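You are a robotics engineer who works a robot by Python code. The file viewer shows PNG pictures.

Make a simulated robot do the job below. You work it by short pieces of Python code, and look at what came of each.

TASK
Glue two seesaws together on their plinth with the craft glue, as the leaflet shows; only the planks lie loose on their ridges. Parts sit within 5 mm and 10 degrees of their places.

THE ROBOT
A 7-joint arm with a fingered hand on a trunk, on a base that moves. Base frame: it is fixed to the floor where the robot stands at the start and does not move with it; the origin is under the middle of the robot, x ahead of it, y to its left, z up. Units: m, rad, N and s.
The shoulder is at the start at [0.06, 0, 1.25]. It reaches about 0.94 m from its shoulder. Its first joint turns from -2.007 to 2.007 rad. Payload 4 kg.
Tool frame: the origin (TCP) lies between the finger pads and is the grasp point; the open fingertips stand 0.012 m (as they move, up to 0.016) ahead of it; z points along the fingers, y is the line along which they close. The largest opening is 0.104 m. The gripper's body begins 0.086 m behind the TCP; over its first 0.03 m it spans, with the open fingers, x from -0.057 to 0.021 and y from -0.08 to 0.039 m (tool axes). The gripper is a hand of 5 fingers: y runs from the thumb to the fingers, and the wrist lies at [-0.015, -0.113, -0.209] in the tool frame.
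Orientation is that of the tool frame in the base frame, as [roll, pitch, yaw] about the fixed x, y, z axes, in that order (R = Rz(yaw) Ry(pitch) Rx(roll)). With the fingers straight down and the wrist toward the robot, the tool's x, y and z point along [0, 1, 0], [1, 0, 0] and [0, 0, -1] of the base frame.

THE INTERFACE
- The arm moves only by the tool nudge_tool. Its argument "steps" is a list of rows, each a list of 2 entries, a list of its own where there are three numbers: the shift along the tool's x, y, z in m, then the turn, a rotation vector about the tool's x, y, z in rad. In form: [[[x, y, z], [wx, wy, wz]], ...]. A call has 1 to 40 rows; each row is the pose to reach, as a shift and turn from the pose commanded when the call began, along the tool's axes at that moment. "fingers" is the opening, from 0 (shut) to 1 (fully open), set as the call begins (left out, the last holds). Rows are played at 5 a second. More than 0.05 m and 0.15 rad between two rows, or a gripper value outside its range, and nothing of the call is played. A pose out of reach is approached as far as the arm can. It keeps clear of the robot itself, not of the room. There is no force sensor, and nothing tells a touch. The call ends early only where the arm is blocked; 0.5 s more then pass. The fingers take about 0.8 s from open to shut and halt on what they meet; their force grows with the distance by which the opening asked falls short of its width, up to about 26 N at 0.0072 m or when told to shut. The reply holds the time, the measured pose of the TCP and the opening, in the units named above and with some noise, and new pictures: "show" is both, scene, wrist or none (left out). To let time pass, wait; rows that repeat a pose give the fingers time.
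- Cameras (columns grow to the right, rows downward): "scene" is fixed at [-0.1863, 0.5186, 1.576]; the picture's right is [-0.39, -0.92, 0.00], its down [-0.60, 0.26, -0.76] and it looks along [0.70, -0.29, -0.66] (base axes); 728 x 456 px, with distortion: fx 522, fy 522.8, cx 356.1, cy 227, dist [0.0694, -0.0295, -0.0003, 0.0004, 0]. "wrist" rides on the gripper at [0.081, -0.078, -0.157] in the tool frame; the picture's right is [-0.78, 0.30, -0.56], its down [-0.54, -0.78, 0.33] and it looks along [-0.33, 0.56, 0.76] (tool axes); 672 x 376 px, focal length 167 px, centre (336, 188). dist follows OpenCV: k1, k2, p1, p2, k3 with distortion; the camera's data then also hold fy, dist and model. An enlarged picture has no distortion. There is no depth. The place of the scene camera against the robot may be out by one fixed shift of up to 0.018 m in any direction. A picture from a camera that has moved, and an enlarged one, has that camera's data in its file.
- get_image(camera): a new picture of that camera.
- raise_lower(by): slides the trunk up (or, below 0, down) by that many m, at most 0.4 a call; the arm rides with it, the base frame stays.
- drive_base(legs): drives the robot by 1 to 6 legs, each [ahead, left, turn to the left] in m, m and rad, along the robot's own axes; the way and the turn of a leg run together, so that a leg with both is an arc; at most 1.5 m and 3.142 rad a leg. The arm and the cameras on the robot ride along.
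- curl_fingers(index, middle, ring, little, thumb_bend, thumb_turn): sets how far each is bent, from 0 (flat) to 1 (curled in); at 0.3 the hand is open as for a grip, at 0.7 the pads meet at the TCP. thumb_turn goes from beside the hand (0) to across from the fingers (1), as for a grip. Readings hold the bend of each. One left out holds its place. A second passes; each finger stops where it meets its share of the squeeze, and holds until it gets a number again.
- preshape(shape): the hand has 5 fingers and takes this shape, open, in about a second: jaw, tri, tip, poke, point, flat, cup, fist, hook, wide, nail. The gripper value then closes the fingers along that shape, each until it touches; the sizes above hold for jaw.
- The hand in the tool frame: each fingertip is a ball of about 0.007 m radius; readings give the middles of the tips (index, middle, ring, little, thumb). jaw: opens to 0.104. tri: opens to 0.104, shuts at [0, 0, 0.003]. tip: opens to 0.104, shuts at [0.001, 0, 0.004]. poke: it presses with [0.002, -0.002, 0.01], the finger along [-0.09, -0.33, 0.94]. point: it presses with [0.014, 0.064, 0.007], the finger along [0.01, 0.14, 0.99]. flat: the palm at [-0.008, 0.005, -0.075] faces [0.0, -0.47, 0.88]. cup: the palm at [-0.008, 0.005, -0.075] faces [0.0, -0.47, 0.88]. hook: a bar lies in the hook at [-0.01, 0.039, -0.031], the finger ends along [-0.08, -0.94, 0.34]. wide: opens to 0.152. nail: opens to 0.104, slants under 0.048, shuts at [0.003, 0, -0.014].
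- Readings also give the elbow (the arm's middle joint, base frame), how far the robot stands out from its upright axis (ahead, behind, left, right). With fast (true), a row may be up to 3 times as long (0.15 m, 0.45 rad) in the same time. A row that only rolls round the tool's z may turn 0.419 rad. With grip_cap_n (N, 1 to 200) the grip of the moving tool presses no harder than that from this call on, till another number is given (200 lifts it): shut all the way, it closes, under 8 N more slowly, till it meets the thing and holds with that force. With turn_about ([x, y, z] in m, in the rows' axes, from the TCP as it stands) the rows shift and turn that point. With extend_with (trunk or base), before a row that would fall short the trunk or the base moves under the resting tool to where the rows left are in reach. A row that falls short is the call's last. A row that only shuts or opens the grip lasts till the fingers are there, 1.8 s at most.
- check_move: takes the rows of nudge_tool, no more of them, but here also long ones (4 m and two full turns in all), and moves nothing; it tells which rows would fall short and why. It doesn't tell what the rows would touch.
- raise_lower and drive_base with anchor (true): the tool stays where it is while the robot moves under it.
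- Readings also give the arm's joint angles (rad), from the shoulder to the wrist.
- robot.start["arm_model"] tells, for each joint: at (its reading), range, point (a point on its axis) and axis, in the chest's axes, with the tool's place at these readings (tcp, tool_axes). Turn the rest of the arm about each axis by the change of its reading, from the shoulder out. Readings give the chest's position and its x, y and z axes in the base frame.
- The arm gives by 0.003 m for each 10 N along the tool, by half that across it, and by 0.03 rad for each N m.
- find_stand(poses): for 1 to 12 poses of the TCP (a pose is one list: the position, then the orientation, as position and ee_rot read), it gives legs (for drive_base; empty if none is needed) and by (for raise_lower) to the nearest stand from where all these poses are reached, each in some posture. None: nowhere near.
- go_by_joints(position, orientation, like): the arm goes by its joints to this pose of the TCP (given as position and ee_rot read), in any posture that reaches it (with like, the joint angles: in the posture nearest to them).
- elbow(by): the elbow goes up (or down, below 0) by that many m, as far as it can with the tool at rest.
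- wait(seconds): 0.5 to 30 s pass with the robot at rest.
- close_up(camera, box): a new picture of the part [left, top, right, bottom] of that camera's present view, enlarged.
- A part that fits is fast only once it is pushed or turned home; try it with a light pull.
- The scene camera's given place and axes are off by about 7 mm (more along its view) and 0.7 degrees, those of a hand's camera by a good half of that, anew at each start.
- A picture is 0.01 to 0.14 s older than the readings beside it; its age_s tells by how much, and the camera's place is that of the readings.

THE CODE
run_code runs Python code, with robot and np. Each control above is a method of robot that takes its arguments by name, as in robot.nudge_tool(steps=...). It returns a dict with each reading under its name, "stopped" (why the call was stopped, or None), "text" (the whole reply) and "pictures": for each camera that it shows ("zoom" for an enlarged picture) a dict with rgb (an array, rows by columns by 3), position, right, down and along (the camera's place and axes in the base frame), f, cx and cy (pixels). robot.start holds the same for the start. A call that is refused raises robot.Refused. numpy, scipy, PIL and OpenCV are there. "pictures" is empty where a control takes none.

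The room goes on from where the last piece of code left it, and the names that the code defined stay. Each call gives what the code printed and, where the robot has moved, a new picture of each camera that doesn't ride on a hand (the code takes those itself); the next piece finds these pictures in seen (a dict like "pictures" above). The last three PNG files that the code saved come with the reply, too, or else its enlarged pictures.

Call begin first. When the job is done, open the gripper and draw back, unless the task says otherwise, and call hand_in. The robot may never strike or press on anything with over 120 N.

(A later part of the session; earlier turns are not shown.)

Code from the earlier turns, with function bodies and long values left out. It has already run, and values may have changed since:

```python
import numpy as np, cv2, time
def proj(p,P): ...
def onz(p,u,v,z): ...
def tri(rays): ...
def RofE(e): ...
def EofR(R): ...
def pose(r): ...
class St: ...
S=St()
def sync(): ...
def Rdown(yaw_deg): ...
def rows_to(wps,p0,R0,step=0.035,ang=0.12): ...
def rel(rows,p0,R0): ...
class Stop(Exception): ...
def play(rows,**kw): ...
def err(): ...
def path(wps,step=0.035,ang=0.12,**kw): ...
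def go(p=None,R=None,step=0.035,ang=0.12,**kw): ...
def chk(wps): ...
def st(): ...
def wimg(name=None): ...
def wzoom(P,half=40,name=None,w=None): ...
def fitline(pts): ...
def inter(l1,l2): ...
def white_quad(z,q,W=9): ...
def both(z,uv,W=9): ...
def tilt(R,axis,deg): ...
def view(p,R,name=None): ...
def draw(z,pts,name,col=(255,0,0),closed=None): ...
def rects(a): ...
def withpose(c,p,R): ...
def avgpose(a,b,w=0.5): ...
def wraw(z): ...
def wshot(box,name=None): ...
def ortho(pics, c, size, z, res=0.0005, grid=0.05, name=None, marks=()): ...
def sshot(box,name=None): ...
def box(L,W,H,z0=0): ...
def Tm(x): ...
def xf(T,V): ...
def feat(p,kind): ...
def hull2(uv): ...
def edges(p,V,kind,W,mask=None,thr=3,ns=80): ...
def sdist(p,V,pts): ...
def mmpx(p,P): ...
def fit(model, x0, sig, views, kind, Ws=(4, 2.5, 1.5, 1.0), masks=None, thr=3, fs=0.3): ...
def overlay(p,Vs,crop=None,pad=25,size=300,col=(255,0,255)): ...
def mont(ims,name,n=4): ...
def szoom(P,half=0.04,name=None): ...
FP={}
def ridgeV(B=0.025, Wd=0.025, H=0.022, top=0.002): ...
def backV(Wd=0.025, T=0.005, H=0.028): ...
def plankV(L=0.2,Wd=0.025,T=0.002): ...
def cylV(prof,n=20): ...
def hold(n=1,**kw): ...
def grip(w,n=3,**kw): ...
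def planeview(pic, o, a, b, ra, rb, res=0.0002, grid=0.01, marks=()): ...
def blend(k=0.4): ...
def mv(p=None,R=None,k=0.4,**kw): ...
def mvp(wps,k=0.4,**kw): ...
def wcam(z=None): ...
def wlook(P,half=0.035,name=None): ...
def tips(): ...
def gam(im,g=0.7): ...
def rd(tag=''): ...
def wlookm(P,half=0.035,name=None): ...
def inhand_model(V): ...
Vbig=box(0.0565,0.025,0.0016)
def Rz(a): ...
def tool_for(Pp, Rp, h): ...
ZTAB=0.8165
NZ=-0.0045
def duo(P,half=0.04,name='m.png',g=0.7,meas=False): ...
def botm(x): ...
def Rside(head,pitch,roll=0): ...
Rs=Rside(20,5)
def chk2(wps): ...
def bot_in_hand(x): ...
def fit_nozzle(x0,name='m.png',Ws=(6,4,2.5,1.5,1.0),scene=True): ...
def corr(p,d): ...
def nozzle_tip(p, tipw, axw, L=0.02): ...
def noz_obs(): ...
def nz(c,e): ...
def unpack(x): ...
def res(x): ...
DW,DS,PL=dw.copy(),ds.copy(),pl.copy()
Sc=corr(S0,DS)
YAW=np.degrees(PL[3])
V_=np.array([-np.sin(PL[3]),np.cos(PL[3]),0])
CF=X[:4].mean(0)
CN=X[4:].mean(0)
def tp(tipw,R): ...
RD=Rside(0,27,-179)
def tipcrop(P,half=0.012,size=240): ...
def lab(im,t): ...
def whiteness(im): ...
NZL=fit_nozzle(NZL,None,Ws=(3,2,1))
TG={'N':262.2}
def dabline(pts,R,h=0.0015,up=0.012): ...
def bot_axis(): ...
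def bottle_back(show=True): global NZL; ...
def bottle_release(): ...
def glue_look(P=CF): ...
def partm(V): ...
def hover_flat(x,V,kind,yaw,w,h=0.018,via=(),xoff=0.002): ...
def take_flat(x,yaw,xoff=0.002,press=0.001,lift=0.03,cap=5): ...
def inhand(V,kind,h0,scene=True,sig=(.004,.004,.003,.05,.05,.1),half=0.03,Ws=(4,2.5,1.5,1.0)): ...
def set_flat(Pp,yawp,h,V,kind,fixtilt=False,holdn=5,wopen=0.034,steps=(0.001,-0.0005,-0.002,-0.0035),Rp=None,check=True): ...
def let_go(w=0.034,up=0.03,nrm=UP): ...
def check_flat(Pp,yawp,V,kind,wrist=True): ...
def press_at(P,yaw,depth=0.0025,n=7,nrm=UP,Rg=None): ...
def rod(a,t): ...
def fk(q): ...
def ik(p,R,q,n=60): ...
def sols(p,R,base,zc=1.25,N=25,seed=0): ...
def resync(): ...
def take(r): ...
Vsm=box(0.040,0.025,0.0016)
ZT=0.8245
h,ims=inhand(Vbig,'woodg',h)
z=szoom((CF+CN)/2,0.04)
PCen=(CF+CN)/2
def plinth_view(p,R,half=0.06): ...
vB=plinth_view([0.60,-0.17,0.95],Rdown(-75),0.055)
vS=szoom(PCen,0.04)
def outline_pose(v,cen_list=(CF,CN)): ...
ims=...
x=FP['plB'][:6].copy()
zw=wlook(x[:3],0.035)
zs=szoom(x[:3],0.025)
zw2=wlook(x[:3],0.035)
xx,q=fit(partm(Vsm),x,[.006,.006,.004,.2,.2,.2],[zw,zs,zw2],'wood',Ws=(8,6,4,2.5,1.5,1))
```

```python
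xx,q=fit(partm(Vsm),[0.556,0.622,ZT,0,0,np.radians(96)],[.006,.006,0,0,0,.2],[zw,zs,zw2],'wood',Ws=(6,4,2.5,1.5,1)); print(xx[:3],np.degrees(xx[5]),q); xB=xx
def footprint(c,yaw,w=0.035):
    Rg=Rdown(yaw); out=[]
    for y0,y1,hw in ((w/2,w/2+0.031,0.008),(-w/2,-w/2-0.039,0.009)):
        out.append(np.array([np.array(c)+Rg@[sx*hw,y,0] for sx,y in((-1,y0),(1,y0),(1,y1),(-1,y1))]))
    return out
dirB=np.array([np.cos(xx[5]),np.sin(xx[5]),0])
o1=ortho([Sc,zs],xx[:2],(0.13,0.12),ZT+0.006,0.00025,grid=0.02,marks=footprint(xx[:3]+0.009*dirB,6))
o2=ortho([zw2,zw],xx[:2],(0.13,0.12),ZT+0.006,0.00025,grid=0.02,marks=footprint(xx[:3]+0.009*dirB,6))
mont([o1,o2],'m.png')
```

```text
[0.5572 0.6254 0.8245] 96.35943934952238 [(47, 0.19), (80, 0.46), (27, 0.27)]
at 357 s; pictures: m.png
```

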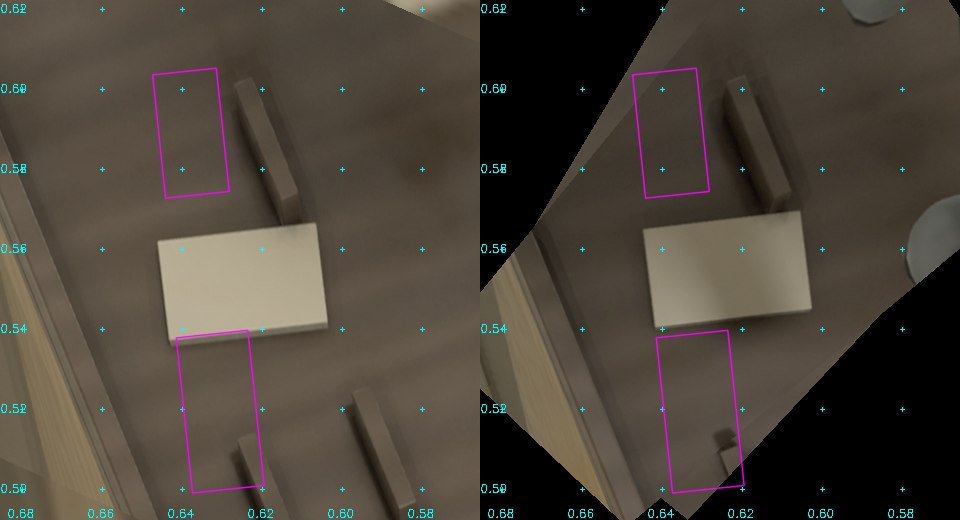

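```python
xx,im0=hover_flat(xB,Vsm,'wood',6.3,0.035,xoff=0.002-0.010)
take_flat(xx,np.degrees(xx[5])-90,xoff=0.002-0.010,press=0.0015)
h,ims=inhand(Vsm,'wood',[-0.008,0.002,0.0045,0,0,0],scene=False,sig=(.004,.004,.001,.03,.03,.1))
mont([im0]+ims,'m.png')
```

```text
fit [0.5565 0.6226 0.8245] 96.3 [(68, 0.08)] moved [-0.7 -2.8]
down t 359.6 cmdz 0.8185 err [-0.8  0.8  4.1] [-0.1  0.3  0.1] w 0.0353 idx [  2.2  25.  -13.6] th [  2.5 -25.9 -14.7]
shut t 362.2 cmdz 0.8185 err [-1.2  0.2  0.6] [-0.3  0.2  0.3] w 0.0029 idx [  4.5   1.3 -15.1] th [  2.2 -14.7 -15.7]
up t 363.6 cmdz 0.8485 err [-1.7  2.2  1.3] [-0.3  0.2  0.3] w 0.0 idx [  4.5   1.3 -15.1] th [  3.4 -11.  -16.8]
in hand [-8.1  4.3  4.4] [0.1 0.1 3.4] [(11, 0.12)]
at 364 s; pictures: scene, m.png
```

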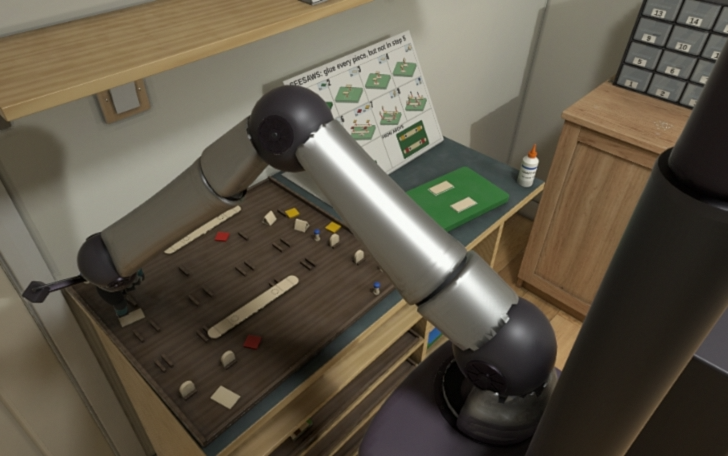

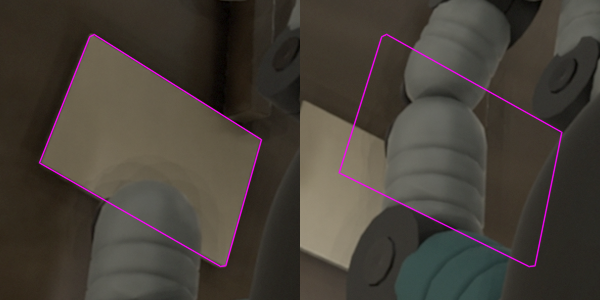

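```python
mv(S.p+[0,0,0.04],fingers=0.035/0.104); zw=wlook(xB[:3],0.05)
mv([0.555,0.50,0.91],Rdown(15)); zs=szoom(xB[:3],0.04); zw2=wlook(xB[:3],0.05)
o1=ortho([Sc,zs],xB[:2],(0.13,0.12),ZT+0.006,0.00025,grid=0.02)
mont([o1,gam(zs['rgb'])],'m.png')
```

```text
at 366 s; pictures: scene, m.png
```

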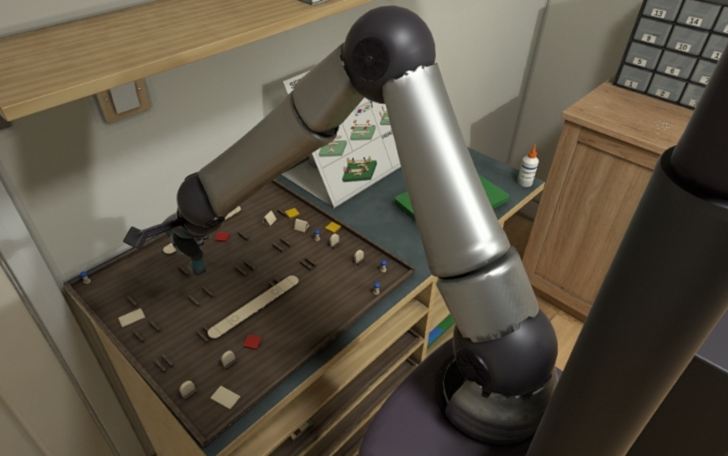

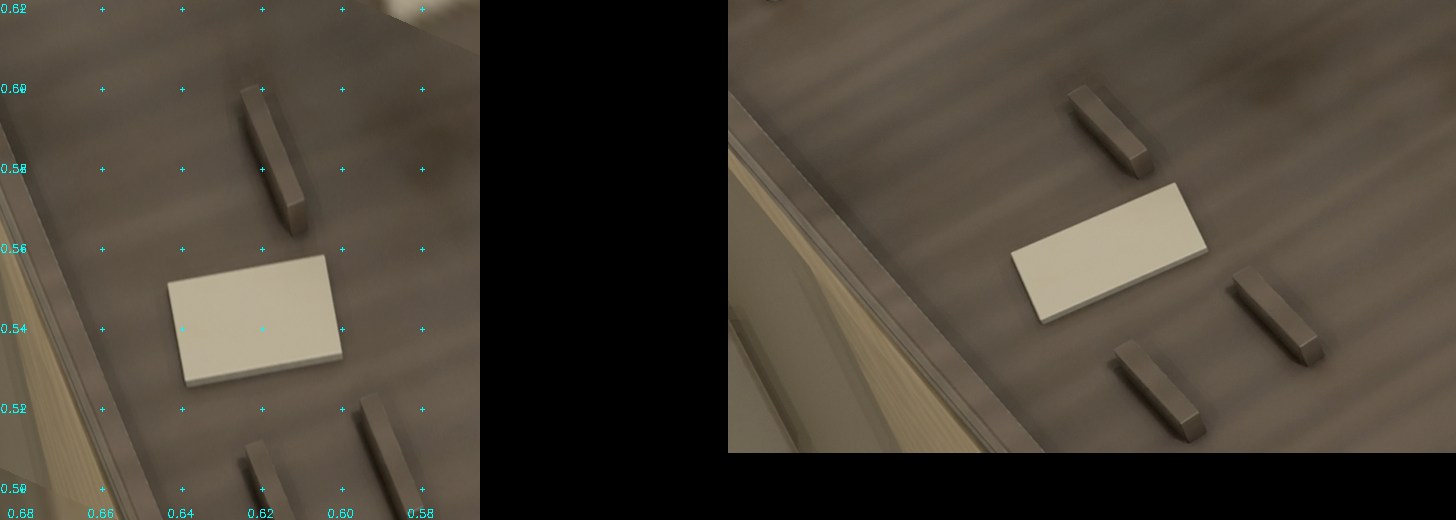

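```python
xx,q=fit(partm(Vsm),[0.547,0.622,ZT,0,0,np.radians(99.5)],[.006,.006,0,0,0,.2],[zs],'wood',Ws=(6,4,2.5,1.5,1)); print(xx[:3],np.degrees(xx[5]),q); xB=xx
robot.preshape(shape='poke'); 
Rg=Rdown(20); PK=np.array([0.002,-0.002,0.010])
def pk(P): return np.array(P)-Rg@PK
top=xB[:3]+[0,0,0.0016]
mv(pk(top+[0,0,0.06]),Rg); mv(pk(top+[0,0,0.012]),Rg,step=0.02); mv()
zw=wlook(top,0.03); xx,q=fit(partm(Vsm),xB,[.003,.003,0,0,0,.05],[zw],'wood',Ws=(3,2,1)); print(xx[:3],q, S.r['fingertips'])
top=xx[:3]+[0,0,0.0016]; dirB=np.array([np.cos(xx[5]),np.sin(xx[5]),0])
for dz in (0.003,0.001,0,-0.001):
    go(pk(top+[0,0,dz]),Rg,step=0.004); rd(dz)
z1=wlook(top,0.03)
go(S.p-0.012*dirB,step=0.004); rd('drag'); z2=wlook(top,0.03)
mont([gam(z['rgb'])[:,100:570] for z in (zw,z1,z2)],'m.png')
```

```text
[0.5472 0.6225 0.8245] 100.30132897218313 [(61, 0.05)]
[0.5461 0.62   0.8245] [(61, 0.12)] [[0.0022, -0.0005, 0.0028], [-0.0097, -0.0041, -0.0468], [-0.0252, -0.0065, -0.0548], [-0.0377, -0.0094, -0.0607], [0.0062, -0.0029, -0.0413]]
0.003 t 371.8 cmdz 0.8391 err [0.4 1.2 1.3] [-0.   0.   0.1] w 0.0001 idx [ 2.2 -0.5  2.8] th [  6.2  -2.9 -41.3]
0.001 t 372.4 cmdz 0.8371 err [ 0.7 -1.3  1.4] [-0.   0.   0.1] w 0.0001 idx [ 2.2 -0.5  2.8] th [  6.2  -2.9 -41.3]
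0 t 372.9 cmdz 0.8361 err [ 0.3 -1.5  2.3] [ 0.1 -0.   0. ] w 0.0001 idx [ 2.2 -0.5  2.8] th [  6.2  -2.9 -41.3]
-0.001 t 373.2 cmdz 0.8351 err [ 0.3 -1.4  3.3] [ 0.1 -0.1  0. ] w 0.0001 idx [ 2.2 -0.5  2.8] th [  6.2  -2.9 -41.3]
drag t 374.4 cmdz 0.8351 err [0.3 2.  3.4] [ 0.3 -0.1  0.2] w 0.0001 idx [ 2.1 -1.   2.7] th [  6.2  -2.9 -41.3]
at 375 s; pictures: scene, m.png
```

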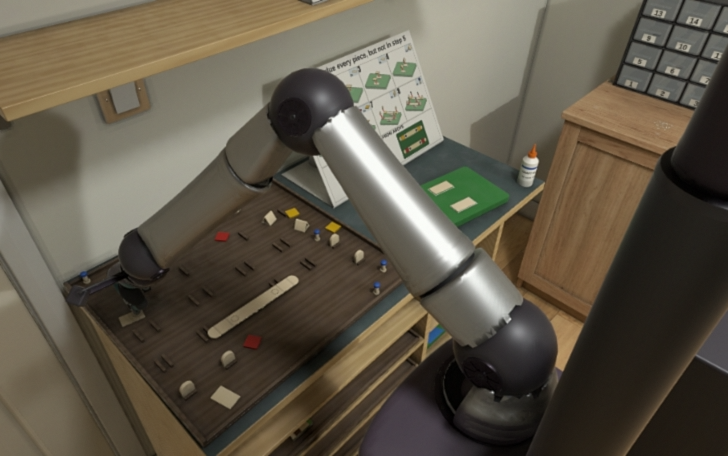

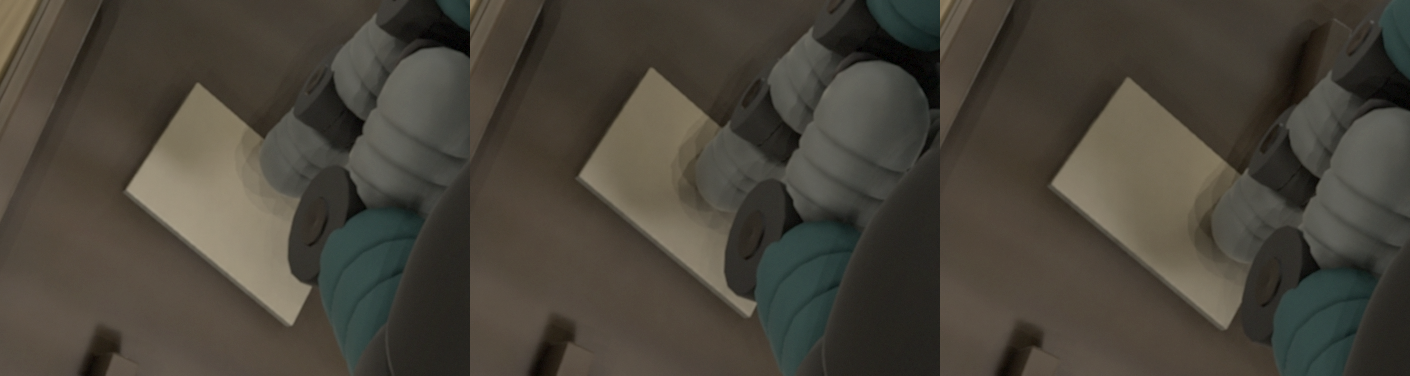

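```python
Rg=Rdown(10); PK=np.array([0.002,0.0005,0.0124])
mv(S.p+[0,0,0.012],step=0.01)
A=xx[:3]+0.029*dirB
mv(pk(A+[0,0,0.006]),Rg,step=0.015)
for dz in (0.002,0.0005,-0.0005):
    go(pk(A+[0,0,dz]),Rg,step=0.004); rd(dz)
    if err()[0][2]>1.2: break
z1=wlook(A,0.035)
go(S.p-0.025*dirB,step=0.005); rd('push'); z2=wlook(A-0.03*dirB,0.035); z3=szoom(A-0.03*dirB,0.03)
mont([gam(z['rgb'])[:376,100:570] for z in (z1,z2,z3)],'m.png')
```

```text
0.002 t 377.5 cmdz 0.8389 err [1.5 0.5 1.1] [-0.1  0.2 -0.1] w 0.0001 idx [ 2.1 -1.   2.7] th [  6.2  -2.9 -41.3]
0.0005 t 378.0 cmdz 0.8374 err [1.3 0.9 0.2] [-0.1  0.2 -0.1] w 0.0001 idx [ 2.1 -1.   2.7] th [  6.2  -2.9 -41.3]
-0.0005 t 378.5 cmdz 0.8364 err [0.3 1.1 0.2] [-0.1  0.2 -0.1] w 0.0001 idx [ 2.1 -1.   2.7] th [  6.2  -2.9 -41.3]
push t 379.8 cmdz 0.8364 err [-0.1  0.1  0.3] [-0.1  0.2 -0.1] w 0.0001 idx [ 2.1 -1.   2.7] th [  6.2  -2.9 -41.3]
at 380 s; pictures: scene, m.png
```

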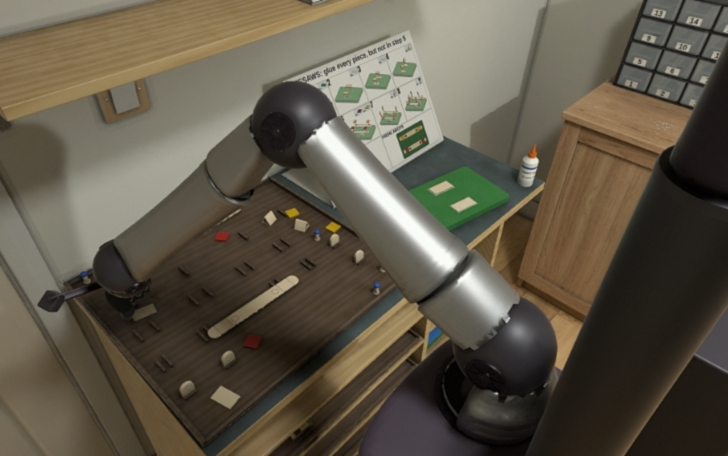

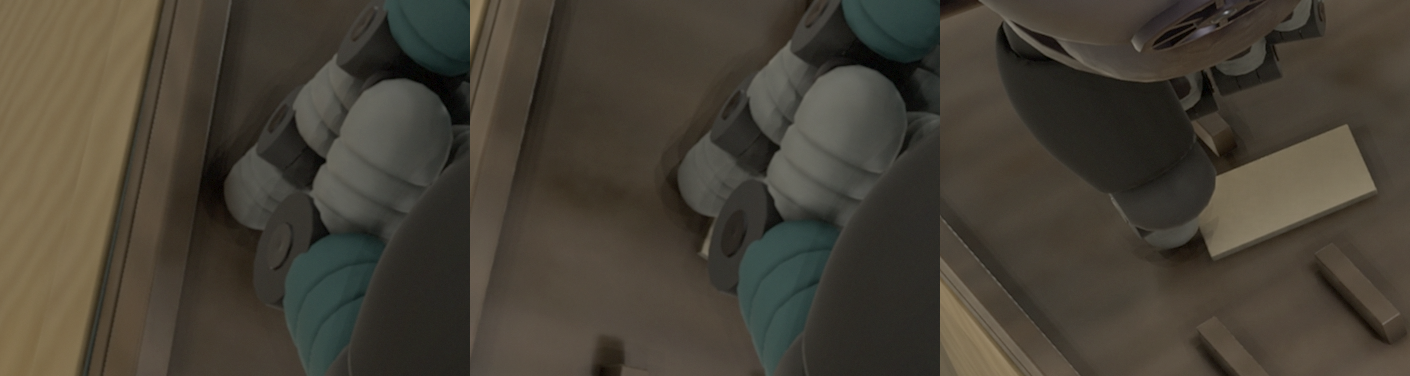

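```python
go(S.p-0.036*dirB,step=0.006); rd('push')
mvp([(S.p+0.004*dirB+[0,0,0.004],S.R,0.005),(S.p+[0,0,0.08],S.R)])
mv([0.555,0.47,0.91],Rdown(15)); robot.preshape(shape='nail')
zs=szoom([0.556,0.565,ZT],0.045)
xx,q=fit(partm(Vsm),[0.556,0.565,ZT,0,0,np.radians(99.5)],[.008,.008,0,0,0,.3],[zs],'wood',Ws=(10,8,6,4,2.5,1.5,1)); print(xx[:3],np.degrees(xx[5]),q); xB=xx
o1=ortho([Sc,zs],xB[:2],(0.14,0.14),ZT+0.006,0.0003,grid=0.02,marks=footprint(xx[:3],np.degrees(xx[5])-90))
mont([o1,overlay(zs,partm(Vsm)(xx))],'m.png')
```

```text
push t 381.6 cmdz 0.8364 err [-0.8  0.2  0.2] [-0.1  0.2 -0.1] w 0.0001 idx [ 2.1 -1.   2.7] th [  6.2  -2.9 -41.3]
[0.5551 0.5642 0.8245] 94.45828748615075 [(72, 0.05)]
at 386 s; pictures: scene, m.png
```

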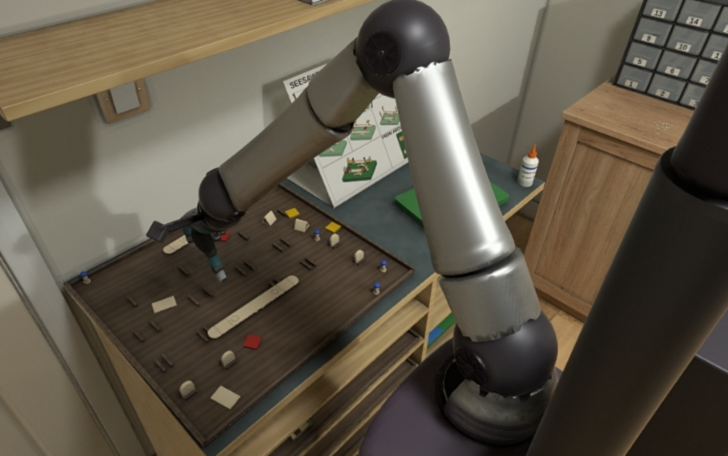

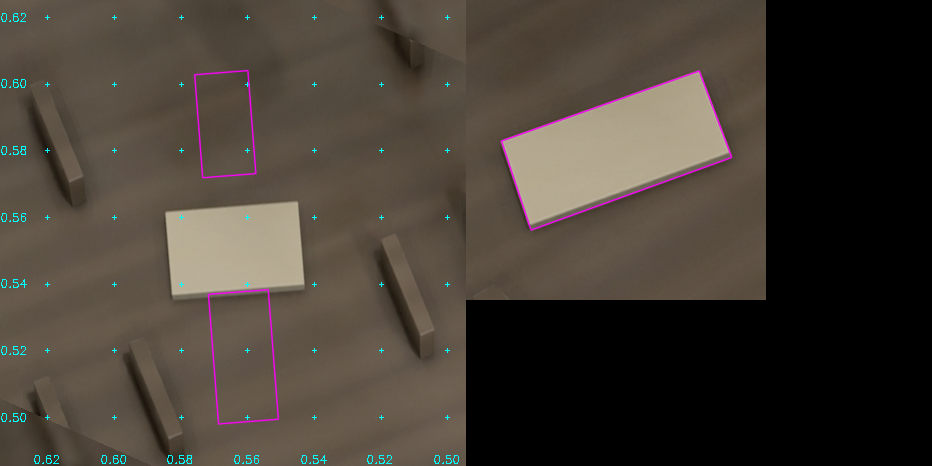

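```python
xx,im0=hover_flat(xB,Vsm,'wood',np.degrees(xB[5])-90,0.035)
take_flat(xx,np.degrees(xx[5])-90,press=0.001)
assert S.r['gripper_width']>0.014
STG1=np.array([0.545,0.06,ZTAB]); STG2=np.array([0.645,0.085,ZTAB])
mvp([(S.p+[0,0,0.06],S.R),([0.55,0.15,0.92],Rdown(YAW)),(STG1+[0,0,0.05],Rdown(YAW)),(STG1+[0,0,0.015],Rdown(YAW),0.015)],step=0.045,ang=0.14)
h,ims=inhand(Vsm,'orange',[0.002,0.002,0.0045,0,0,0])
pt,Rt=set_flat(STG1,YAW+90,h,Vsm,'orange',holdn=1,check=False,steps=(0.002,0.0005,-0.001,-0.0025)); let_go(up=0.05)
zs=szoom([0.3165,0.505,ZT],0.045)
xD,q=fit(partm(Vsm),[0.3165,0.505,ZT,0,0,0.6355],[.008,.008,0,0,0,.3],[zs],'wood',Ws=(6,4,2.5,1.5,1)); print(xD[:3],np.degrees(xD[5]),q)
o1=ortho([Sc,zs],xD[:2],(0.15,0.15),ZT+0.006,0.0003,grid=0.02,marks=footprint(xD[:3],np.degrees(xD[5])-90))
mont([o1]+ims,'m.png')
```

```text
fit [0.5542 0.5613 0.8245] 93.9 [(66, 0.16)] moved [-0.9 -2.9]
down t 388.5 cmdz 0.8190 err [0.4 0.8 1. ] [ 0.  -0.2 -0.1] w 0.0346 idx [  2.4  25.  -14.1] th [  1.2 -26.1 -14.2]
shut t 390.4 cmdz 0.8190 err [-0.   0.7  1.3] [ 0.  -0.2 -0.1] w 0.018 idx [  2.9  16.1 -12.8] th [  1.9 -19.2 -13.9]
up t 391.7 cmdz 0.8490 err [-0.1 -2.1  0.4] [ 0.  -0.2 -0.1] w 0.0179 idx [  2.9  16.1 -12.8] th [  2.6 -19.4 -14.5]
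in hand [ 2.5 -0.8  2.7] [-1.   1.1 -1.1] [(62, 0.16), (65, 0.1)]
0.002 t 398.3 cmdz 0.8158 err [ 0.5  0.  -0.6] [ 0.  -0.2  0.2] w 0.018 idx [  2.9  16.1 -12.8] th [  1.3 -19.3 -14.8]
0.0005 t 398.8 cmdz 0.8143 err [ 0.5 -0.7 -1. ] [ 0.  -0.2  0.2] w 0.018 idx [  2.9  16.1 -12.8] th [  1.3 -19.3 -14.8]
-0.001 t 399.4 cmdz 0.8128 err [ 0.4 -0.7  0.3] [ 0.  -0.2  0.2] w 0.0183 idx [  2.9  16.1 -12.8] th [  1.3 -19.3 -14.8]
-0.0025 t 399.9 cmdz 0.8113 err [-0.3 -0.6  2.4] [-0.  -0.3  0.2] w 0.0189 idx [  3.2  15.9 -14.5] th [  2.  -18.7 -15.1]
[0.316  0.5052 0.8245] 36.4016710771878 [(80, 0.29)]
at 404 s; pictures: scene, m.png
```

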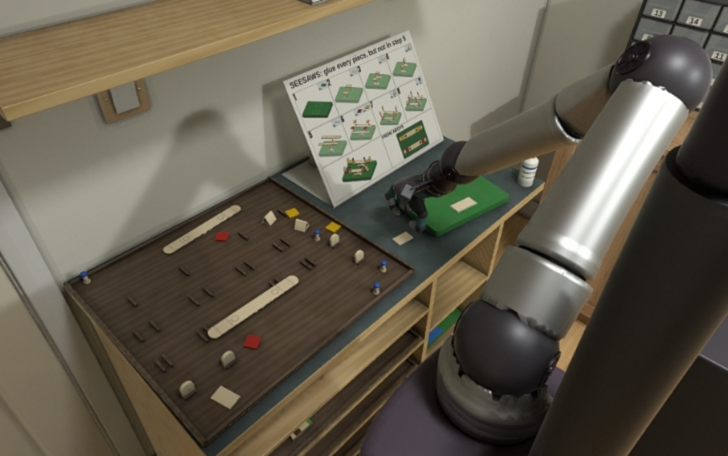

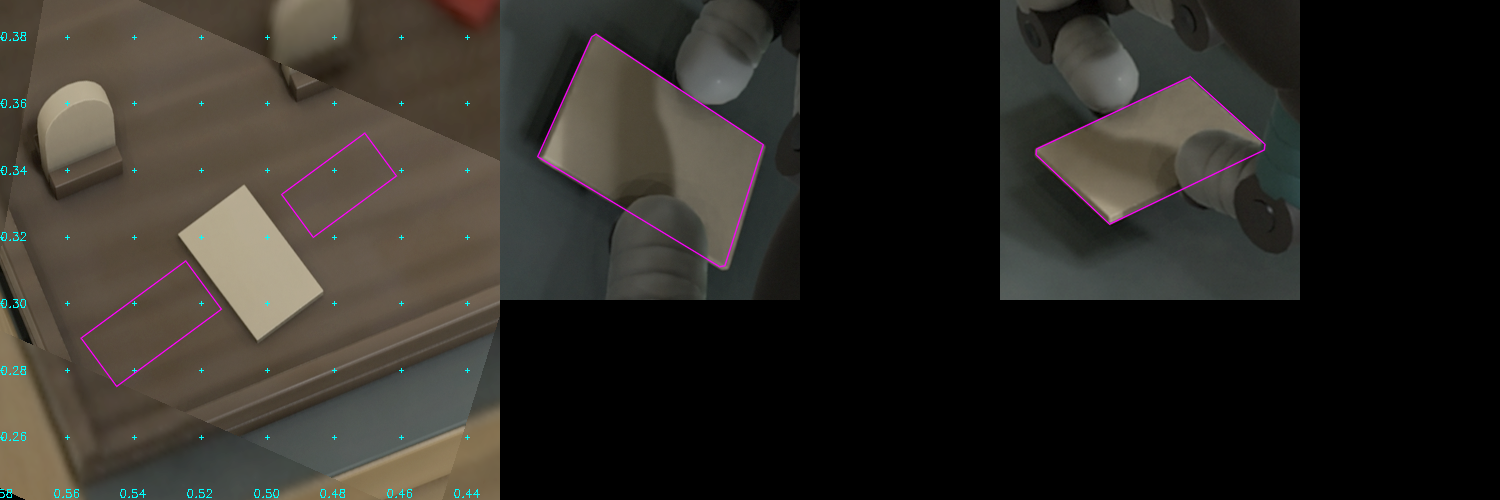

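```python
yD=np.degrees(xD[5])-90; pD=xD[:3]+[0,0,NZ]
via=[([0.48,0.2,0.94],Rdown(0)),([0.38,0.44,0.93],Rdown(-30))]
t=chk2(via+[(pD+[0,0,0.07],Rdown(yD)),(pD,Rdown(yD))]); print(t)
if t.startswith('every'):
    xx,im0=hover_flat(xD,Vsm,'wood',yD,0.034,via=via); st()
    zs=szoom(xx[:3],0.05); mont([im0,gam(zs['rgb'])],'m.png')
```

```text
every row is in reach
fit [0.317  0.5038 0.8245] 36.2 [(37, 0.13)] moved [ 1.  -1.4]
t 409.2 p [0.3141, 0.5039, 0.8379] w 0.034 err mm [-0.2 -0.1 -0.1] deg [-0.09 -0.03  0.02] 
  q [-1.372, 0.904, -0.737, 1.836, 0.005, 0.906, 2.075] elbow [0.0273, 0.4603, 1.3003] trunk [-0.664, 0.326] base [0.024, 0.1715, 0.388]
at 409 s; pictures: scene, m.png
```

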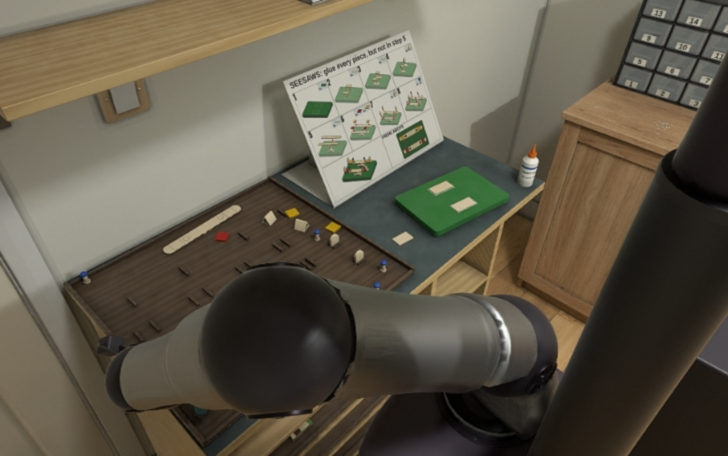

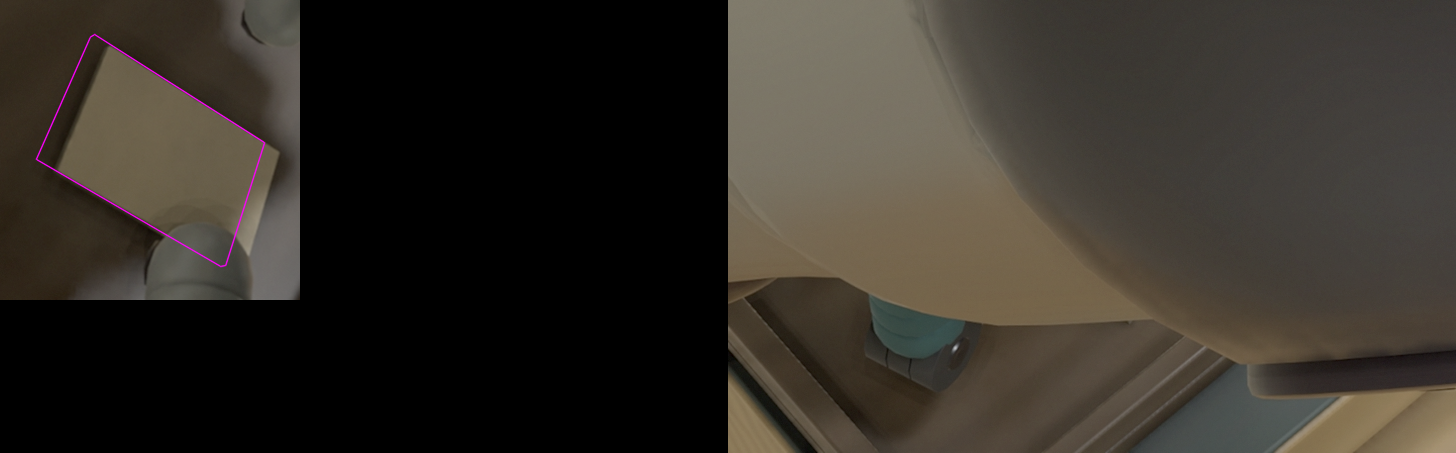

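```python
def hover_fit(x,V,kind,half=0.03):
    zw=wlook(np.array(x[:3]),half)
    xx,q=fit(partm(V),x[:6],[.005,.005,0,0,0,.08],[zw],kind,Ws=(6,4,3,2,1))
    print('fit',xx[:3],np.degrees(xx[5]).round(1),q,'moved',((xx-x[:6])[:2]*1000).round(1))
    return xx,overlay(zw,partm(V)(xx))
def hover_flat(x,V,kind,yaw,w,h=0.018,via=(),xoff=0.002):
    Rg=Rdown(yaw); tgt=np.array(x[:3])-Rg@np.array([xoff,0,NZ])
    mvp(list(via)+[(tgt+[0,0,0.07],Rg),(tgt+[0,0,h],Rg,0.03)],step=0.045,ang=0.14,fingers=w/0.104)
    return hover_fit(x,V,kind)
xx,im0=hover_fit(xx,Vsm,'wood')
take_flat(xx,np.degrees(xx[5])-90,press=0.001)
assert S.r['gripper_width']>0.014
mvp([(S.p+[0,0,0.06],S.R),([0.40,0.40,0.93],Rdown(-25)),([0.52,0.2,0.93],Rdown(YAW)),(STG2+[0,0,0.05],Rdown(YAW)),(STG2+[0,0,0.015],Rdown(YAW),0.015)],step=0.045,ang=0.14); st()
h,ims=inhand(Vsm,'orange',[0.002,0.002,0.0045,0,0,0])
mont([im0]+ims,'m.png')
```

```text
fit [0.3139 0.5015 0.8245] 36.1 [(68, 0.14)] moved [-3.1 -2.3]
down t 410.3 cmdz 0.8190 err [ 1.2 -1.3 -0. ] [-0.2 -0.1  0.3] w 0.0347 idx [  2.3  23.9 -13.9] th [  2.  -24.6 -14.9]
shut t 411.4 cmdz 0.8190 err [ 1.1 -1.5 -0.1] [-0.4 -0.1  0.3] w 0.0231 idx [  3.5  14.3 -14.1] th [  2.  -23.3 -15.1]
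up t 412.8 cmdz 0.8490 err [-0.   0.1  0.2] [-0.1  0.1  0.3] w 0.0181 idx [  3.7  14.4 -12.7] th [  1.9 -20.4 -13.2]
t 418.9 p [0.6446, 0.0864, 0.8301] w 0.0186 err mm [-0.2  0.8 -0.8] deg [ 0.09 -0.11  0.06] 
  q [1.178, 0.983, 0.689, 1.642, -1.021, 0.178, 0.264] elbow [0.2857, -0.0135, 1.279] trunk [-0.664, 0.326] base [0.024, 0.1715, 0.388]
in hand [2.7 2.2 3.6] [-0.8  2.4  1.1] [(64, 0.15), (63, 0.08)]
at 419 s; pictures: scene, m.png
```

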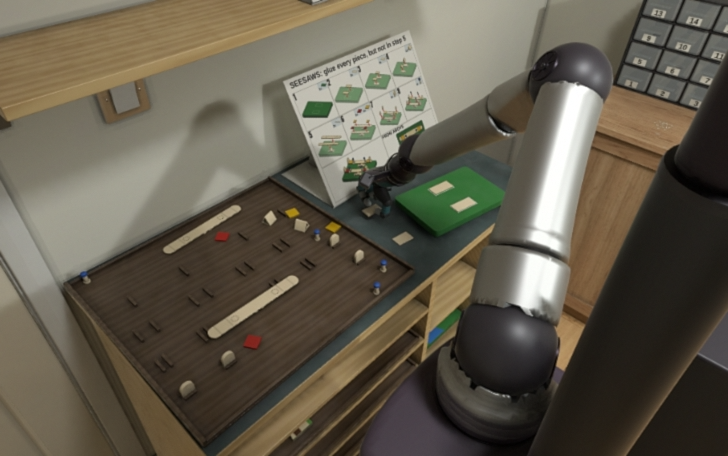

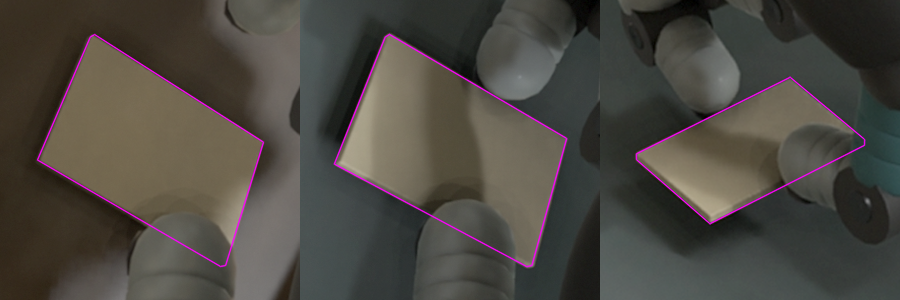

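```python
pt,Rt=set_flat(STG2,YAW+90,h,Vsm,'orange',holdn=1,check=False,steps=(0.002,0.0005,-0.001,-0.0025)); let_go(up=0.06)
RPL=Rz(PL[3]+np.pi/2)
BIGF=CF+RPL@[-0.0005,-0.002,0]; BIGN=CN+RPL@[0.0016,-0.0002,0]
x=np.array([*BIGF,0,0,PL[3]+np.pi/2])
xx,im0=hover_flat(x,Vbig,'orange',YAW,0.035)
za=szoom(CF,0.025)
take_flat(xx,YAW,press=0.001,lift=0.0,cap=2); hold(3); rd()
go(S.p+[0,0,0.007],step=0.0015); rd('pull'); zb=szoom(CF,0.025)
mont([gam(za['rgb']),gam(zb['rgb'])],'m.png')
```

```text
0.002 t 420.2 cmdz 0.8149 err [-0.2 -0.   0.2] [ 0.1 -0.   0.1] w 0.0183 idx [  3.7  14.4 -12.7] th [  2.2 -21.5 -14.2]
0.0005 t 420.7 cmdz 0.8134 err [ 0.  -0.1  1.2] [ 0.  -0.  -0.1] w 0.0186 idx [  3.7  14.4 -12.7] th [  2.2 -21.5 -14.2]
-0.001 t 421.1 cmdz 0.8119 err [-0.4 -1.4  2.4] [ 0.  -0.1 -0.1] w 0.0193 idx [  3.7  14.4 -12.7] th [  2.3 -21.  -14.5]
fit [ 0.6451 -0.0961  0.8418] 101.3 [(70, 0.12)] moved [-0.4 -0.8]
down t 428.1 cmdz 0.8363 err [-0.7 -0.4 -0. ] [ 0.   0.1 -0.1] w 0.035 idx [  2.1  24.4 -14.2] th [  1.9 -26.1 -15.1]
shut t 430.0 cmdz 0.8363 err [-0.3 -0.3  0.1] [ 0.   0.1 -0.1] w 0.0178 idx [  3.2  16.5 -14. ] th [  3.  -15.4 -15.2]
up t 430.3 cmdz 0.8363 err [-0.2 -0.2  0.1] [ 0.   0.1 -0.1] w 0.0186 idx [  3.2  16.5 -14. ] th [  3.6 -15.4 -16.5]
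 t 431.2 cmdz 0.8363 err [-0.2 -0.3  0.1] [ 0.   0.1 -0.1] w 0.0186 idx [  3.2  16.5 -14. ] th [  3.6 -15.4 -16.5]
pull t 433.0 cmdz 0.8433 err [ 1.1 -0.6 -0.9] [ 0.   0.1 -0.1] w 0.0031 idx [  4.3   5.8 -12.7] th [  2.5 -12.8 -15.7]
at 433 s; pictures: scene, m.png
```

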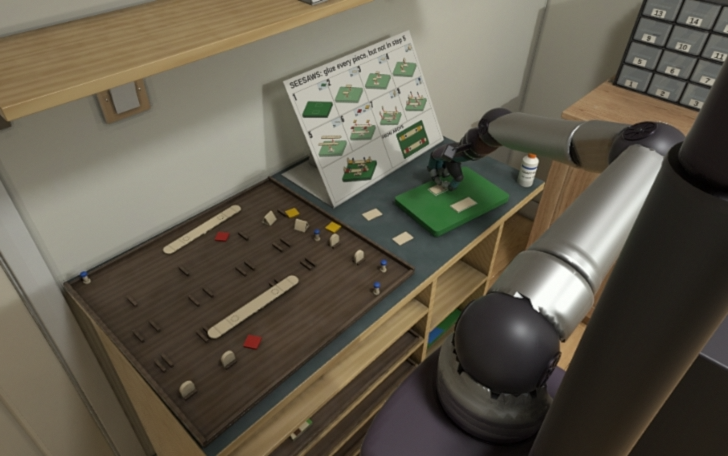

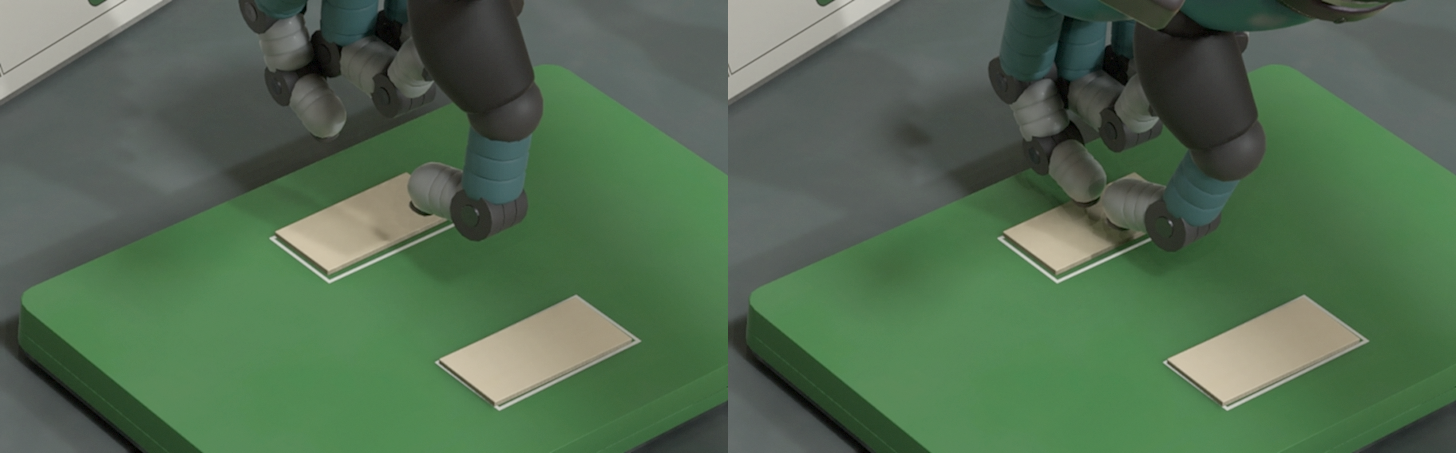

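```python
mv(S.p+[0,0,0.08],fingers=0.3)
def locate_bottle(P0):
    zw=wlook(P0+[0,0,0.06],0.07); zs=szoom(P0+[0,0,0.06],0.07); out=[]
    for v in (zw,zs):
        xb,q=fit(botm,[*P0,0,0,0],[.005,.005,0,0,0,0],[v],['white','orange','orange'],Ws=(6,4,2.5,1.5,1)); print('bottle',xb[:2],q); out.append((xb,overlay(v,botm(xb))))
    return out
mv([0.56,-0.33,0.99],Rdown(5),step=0.045,ang=0.14); st()
robot.preshape(shape='tri'); 
o=locate_bottle(np.array([0.604,-0.314,ZTAB]))
ps=np.array([*o[0][0][:2],ZTAB+0.043]); pre=ps-0.07*Rs[:,2]
print(chk2([([0.53,-0.32,1.0],Rside(20,45,-45)),(pre+[0,0,0.11],Rs),(pre,Rs),(ps,Rs),(ps+[0,0,0.1],Rs),([0.58,-0.17,0.95],Rside(10,15,-30)),tp(CN+[0,0,0.12],Rside(8,28,-80)),tp(CN+[0,0,0.07],Rside(4,28,-130)),tp(CN+[0,0,0.0],RD),tp(CF,RD)]))
mont([a[1] for a in o],'m.png')
```

```text
t 436.6 p [0.5616, -0.3296, 0.9919] w 0.0304 err mm [1.  0.2 1.1] deg [-0.05  0.19  0.14] 
  q [1.663, 1.293, 1.276, 0.618, -0.705, 1.182, -0.857] elbow [0.1765, -0.1279, 1.1821] trunk [-0.664, 0.326] base [0.024, 0.1715, 0.388]
bottle [ 0.6058 -0.3135] [(72, 0.31), (76, 0.24), (66, 0.26)]
bottle [ 0.6067 -0.3162] [(61, 0.19), (71, 0.26), (76, 0.06)]
every row is in reach
at 438 s; pictures: scene, m.png
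```

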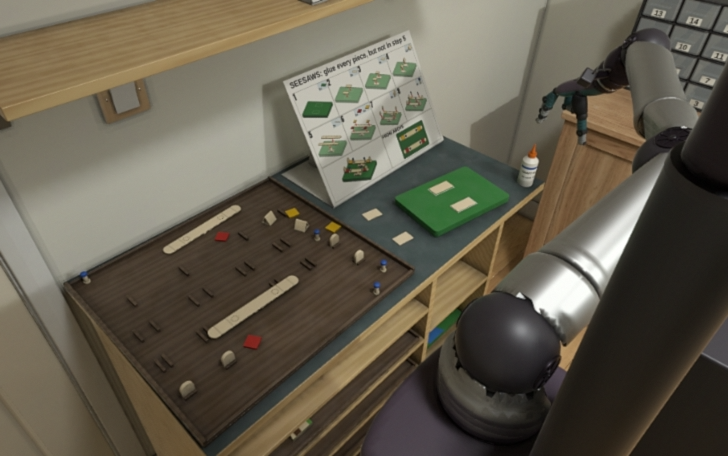

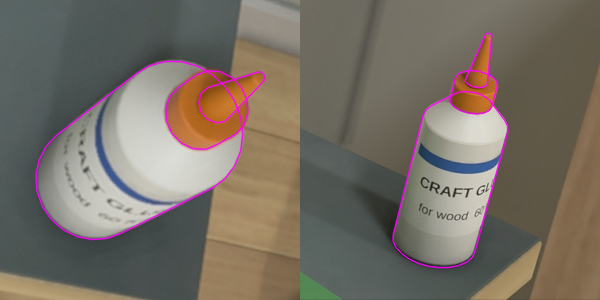

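```python
BS=np.array([0.6058,-0.3140,ZTAB])
def bottle_take(cap=6):
    global NZL
    ps=BS+[0,0,0.043]-0.001*Rs[:,2]; pre=ps-0.07*Rs[:,2]
    mvp([([0.53,-0.32,1.0],Rside(20,45,-45)),(pre+[0,0,0.11],Rs),(pre,Rs,0.035)],step=0.045,ang=0.145,fingers=0.062/0.104); st()
    mv(ps,Rs,step=0.018,k=0.25); S.bz=S.p[2]
    grip(0.046,1); hold(3,fingers=0.0,grip_cap_n=cap); hold(2); rd('shut')
    assert 0.024<S.r['gripper_width']<0.036
    S.bgrasp=(S.p.copy(),S.R.copy())
    go(S.p+[0,0,0.02],step=0.008)
    NZL=np.array([0.0715,-0.0015,-0.006,np.radians(5),0])
def bottle_over(P,R=None,h=0.03,hz=0.0):
    global NZL
    R=RD if R is None else R
    mvp([(S.p+[0,0,0.08+hz],S.R),([0.58,-0.2,0.96+hz],Rside(10,15,-30)),tp([0.57,-0.12,0.965+hz],Rside(8,28,-80)),tp([0.58,-0.11,0.915+hz],Rside(4,28,-130)),tp(P+[0,0,h+hz],R),tp(P+[0,0,h],R)],step=0.035,ang=0.14); st()
    NZL=fit_nozzle(NZL,'n.png',Ws=(5,3,2,1))
bottle_take()
bottle_over(BIGN)
```

```text
t 442.7 p [0.5391, -0.3397, 0.8669] w 0.0628 err mm [-0.1 -0.9  0.7] deg [-0.15 -0.11  0.09] 
  q [1.717, 1.389, 0.305, 1.171, 1.936, 0.969, -1.225] elbow [0.1633, -0.1426, 1.1498] trunk [-0.664, 0.326] base [0.024, 0.1715, 0.388]
shut t 447.8 cmdz 0.8596 err [ 0.2  0.6 -0.1] [-0.1 -0.1  0.1] w 0.0311 idx [ 8.8 21.   4.1] th [  0.  -23.7   3.2]
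t 455.4 p [0.6068, -0.1087, 0.9327] w 0.0319 err mm [ 0.3 -0.6 -0.1] deg [ 0.1   0.04 -0.19] 
  q [1.88, 1.333, 1.131, 1.384, 0.176, 0.853, -3.018] elbow [0.1077, -0.1478, 1.1687] trunk [-0.664, 0.326] base [0.024, 0.1715, 0.388]
tip in tool [73.5 -0.7 -7.9] [3.4 1. ] [(69, 0.22), (61, 0.08), (43, 0.27), (65, 0.16)] tip world [ 0.5661 -0.1073  0.8709]
at 455 s; pictures: scene, n.png
```

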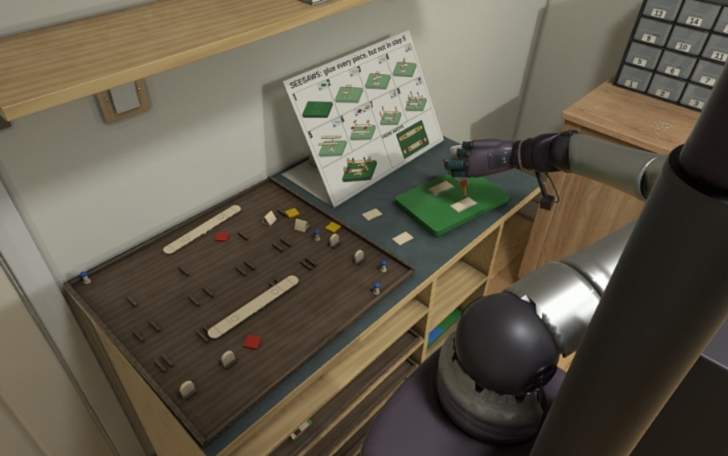

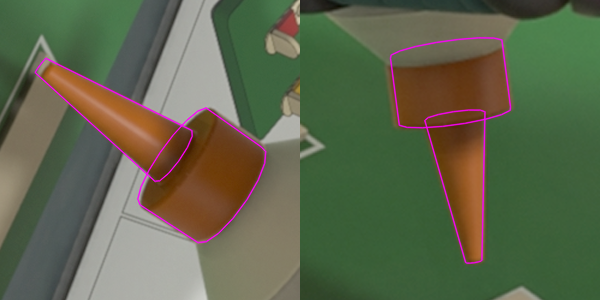

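```python
RD=Rside(0,27,-169)
T1=np.array([0,0,0.0016])
print(chk2([tp(BIGN+T1+[0,0,0.01],RD),tp(BIGN+T1,RD),tp(BIGF+T1,RD)]))
ims=[]
mv(*tp(BIGN+T1-0.009*V_+[0,0,0.012],RD))
dabline([BIGN+T1-0.009*V_,BIGN+T1+0.010*V_],RD,h=0.001); TG['N3']=S.r['clock']; ims.append(lab(tipcrop(BIGN+[0,0,0.002],0.03),'N')); rd()
dabline([BIGF+T1-0.009*V_,BIGF+T1+0.010*V_],RD,h=0.001); TG['F3']=S.r['clock']; ims.append(lab(tipcrop(BIGF+[0,0,0.002],0.03),'F')); st()
mont(ims,'m.png',6)
```

```text
every row is in reach
 t 459.9 cmdz 0.9163 err [ 0.6 -0.1  0.7] [ 0.1  0.2 -0.1] w 0.0302 idx [ 8.8 21.   4.1] th [ -0.1 -23.9   2.3]
t 463.9 p [0.6836, -0.0982, 0.9164] w 0.0302 err mm [0.2 0.7 0.1] deg [ 0.11  0.24 -0.1 ] 
  q [1.698, 1.459, 1.148, 1.18, 0.229, 0.822, -2.923] elbow [0.1719, -0.1469, 1.1256] trunk [-0.664, 0.326] base [0.024, 0.1715, 0.388]
at 464 s; pictures: scene, m.png
```

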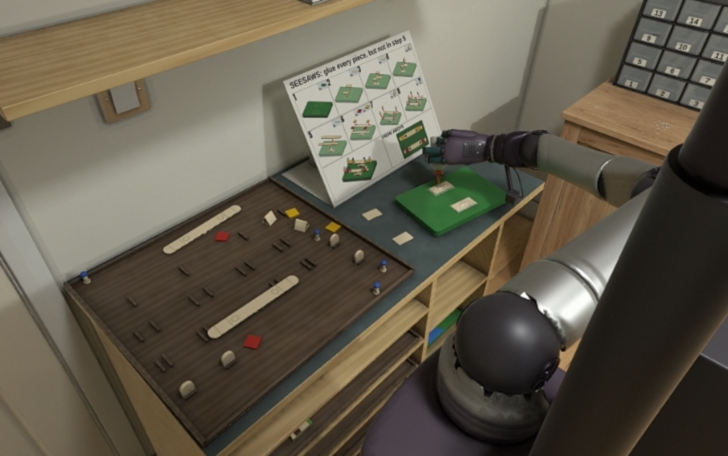

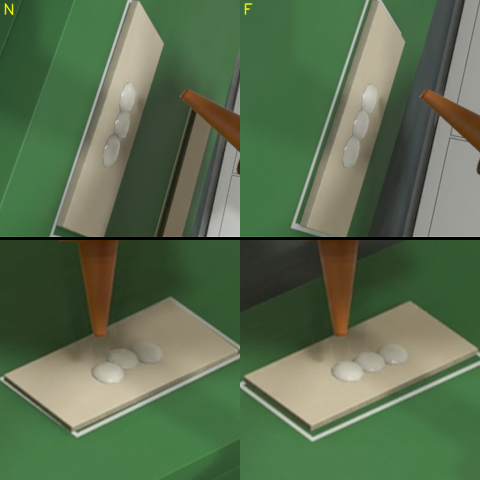

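```python
def bottle_back(hz=0.0):
    tipw=S.p+S.R@NZL[:3]; pt,Rt=S.bgrasp
    w=[tp([tipw[0],tipw[1],max(tipw[2]+0.03,0.915+hz)],S.R),tp([0.585,-0.11,0.93+hz],Rside(4,28,-130)),tp([0.57,-0.13,0.975+hz],Rside(8,28,-80)),([0.585,-0.27,0.96+hz],Rside(15,12,-25)),(pt+[0,0,0.06+hz],Rt),(pt+[0,0,0.008],Rt,0.018)]
    mvp(w,step=0.035,ang=0.14)
    for dz in (0.002,-0.001,-0.003,-0.005):
        go(pt+[0,0,dz],Rt,step=0.004); rd(dz)
        if err()[0][2]>1.3 and dz<0: break
    z=szoom(BS+[0,0,0.05],0.07)
    return z
def bottle_check():
    zs=szoom(BS+[0,0,0.06],0.07)
    xb,q=fit(botm,[*(BS+[0.001,-0.002,0]),0,0,0],[.005,.005,0,0,0,0],[zs],['white','orange','orange'],Ws=(6,4,2.5,1.5,1)); print('bottle(scene)',xb[:2],q)
    return xb,overlay(zs,botm(xb))
z=bottle_back()
bottle_release()
robot.preshape(shape='nail')
x=np.array([*STG1,0,0,PL[3]+np.pi/2])
xx,im0=hover_flat(x,Vsm,'orange',YAW,0.035,via=[([0.55,-0.08,0.97],Rdown(5))]); st()
xb,imb=bottle_check()
mont([im0,imb,gam(z['rgb'])[:,130:600]],'m.png')
```

```text
0.002 t 470.8 cmdz 0.8616 err [ 0.9 -1.2 -0. ] [ 0.1  0.1 -0.1] w 0.0298 idx [ 8.8 21.   4.1] th [ -0.1 -23.9   2.3]
-0.001 t 471.4 cmdz 0.8586 err [ 0.7 -0.3  0.3] [ 0.1  0.1 -0.1] w 0.0298 idx [ 8.8 21.   4.1] th [ -0.1 -23.9   2.3]
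-0.003 t 472.0 cmdz 0.8566 err [ 0.7 -0.7  2.1] [-0.1  0.1 -0.3] w 0.0298 idx [10.7 21.3  3.7] th [  0.5 -23.9   2.9]
fit [0.5459 0.0583 0.8165] 103.9 [(69, 0.15)] moved [ 0.9 -1.7]
t 483.0 p [0.5431, 0.0571, 0.831] w 0.0349 err mm [-1.4 -0.6  0.6] deg [0.04 0.13 0.03] 
  q [1.297, 0.801, 0.567, 1.944, 1.684, 0.038, -2.456] elbow [0.2373, -0.005, 1.3276] trunk [-0.664, 0.326] base [0.024, 0.1716, 0.388]
bottle(scene) [ 0.6052 -0.3185] [(31, 0.02), (28, 0.3), (17, 0.12)]
at 483 s; pictures: scene, m.png
```

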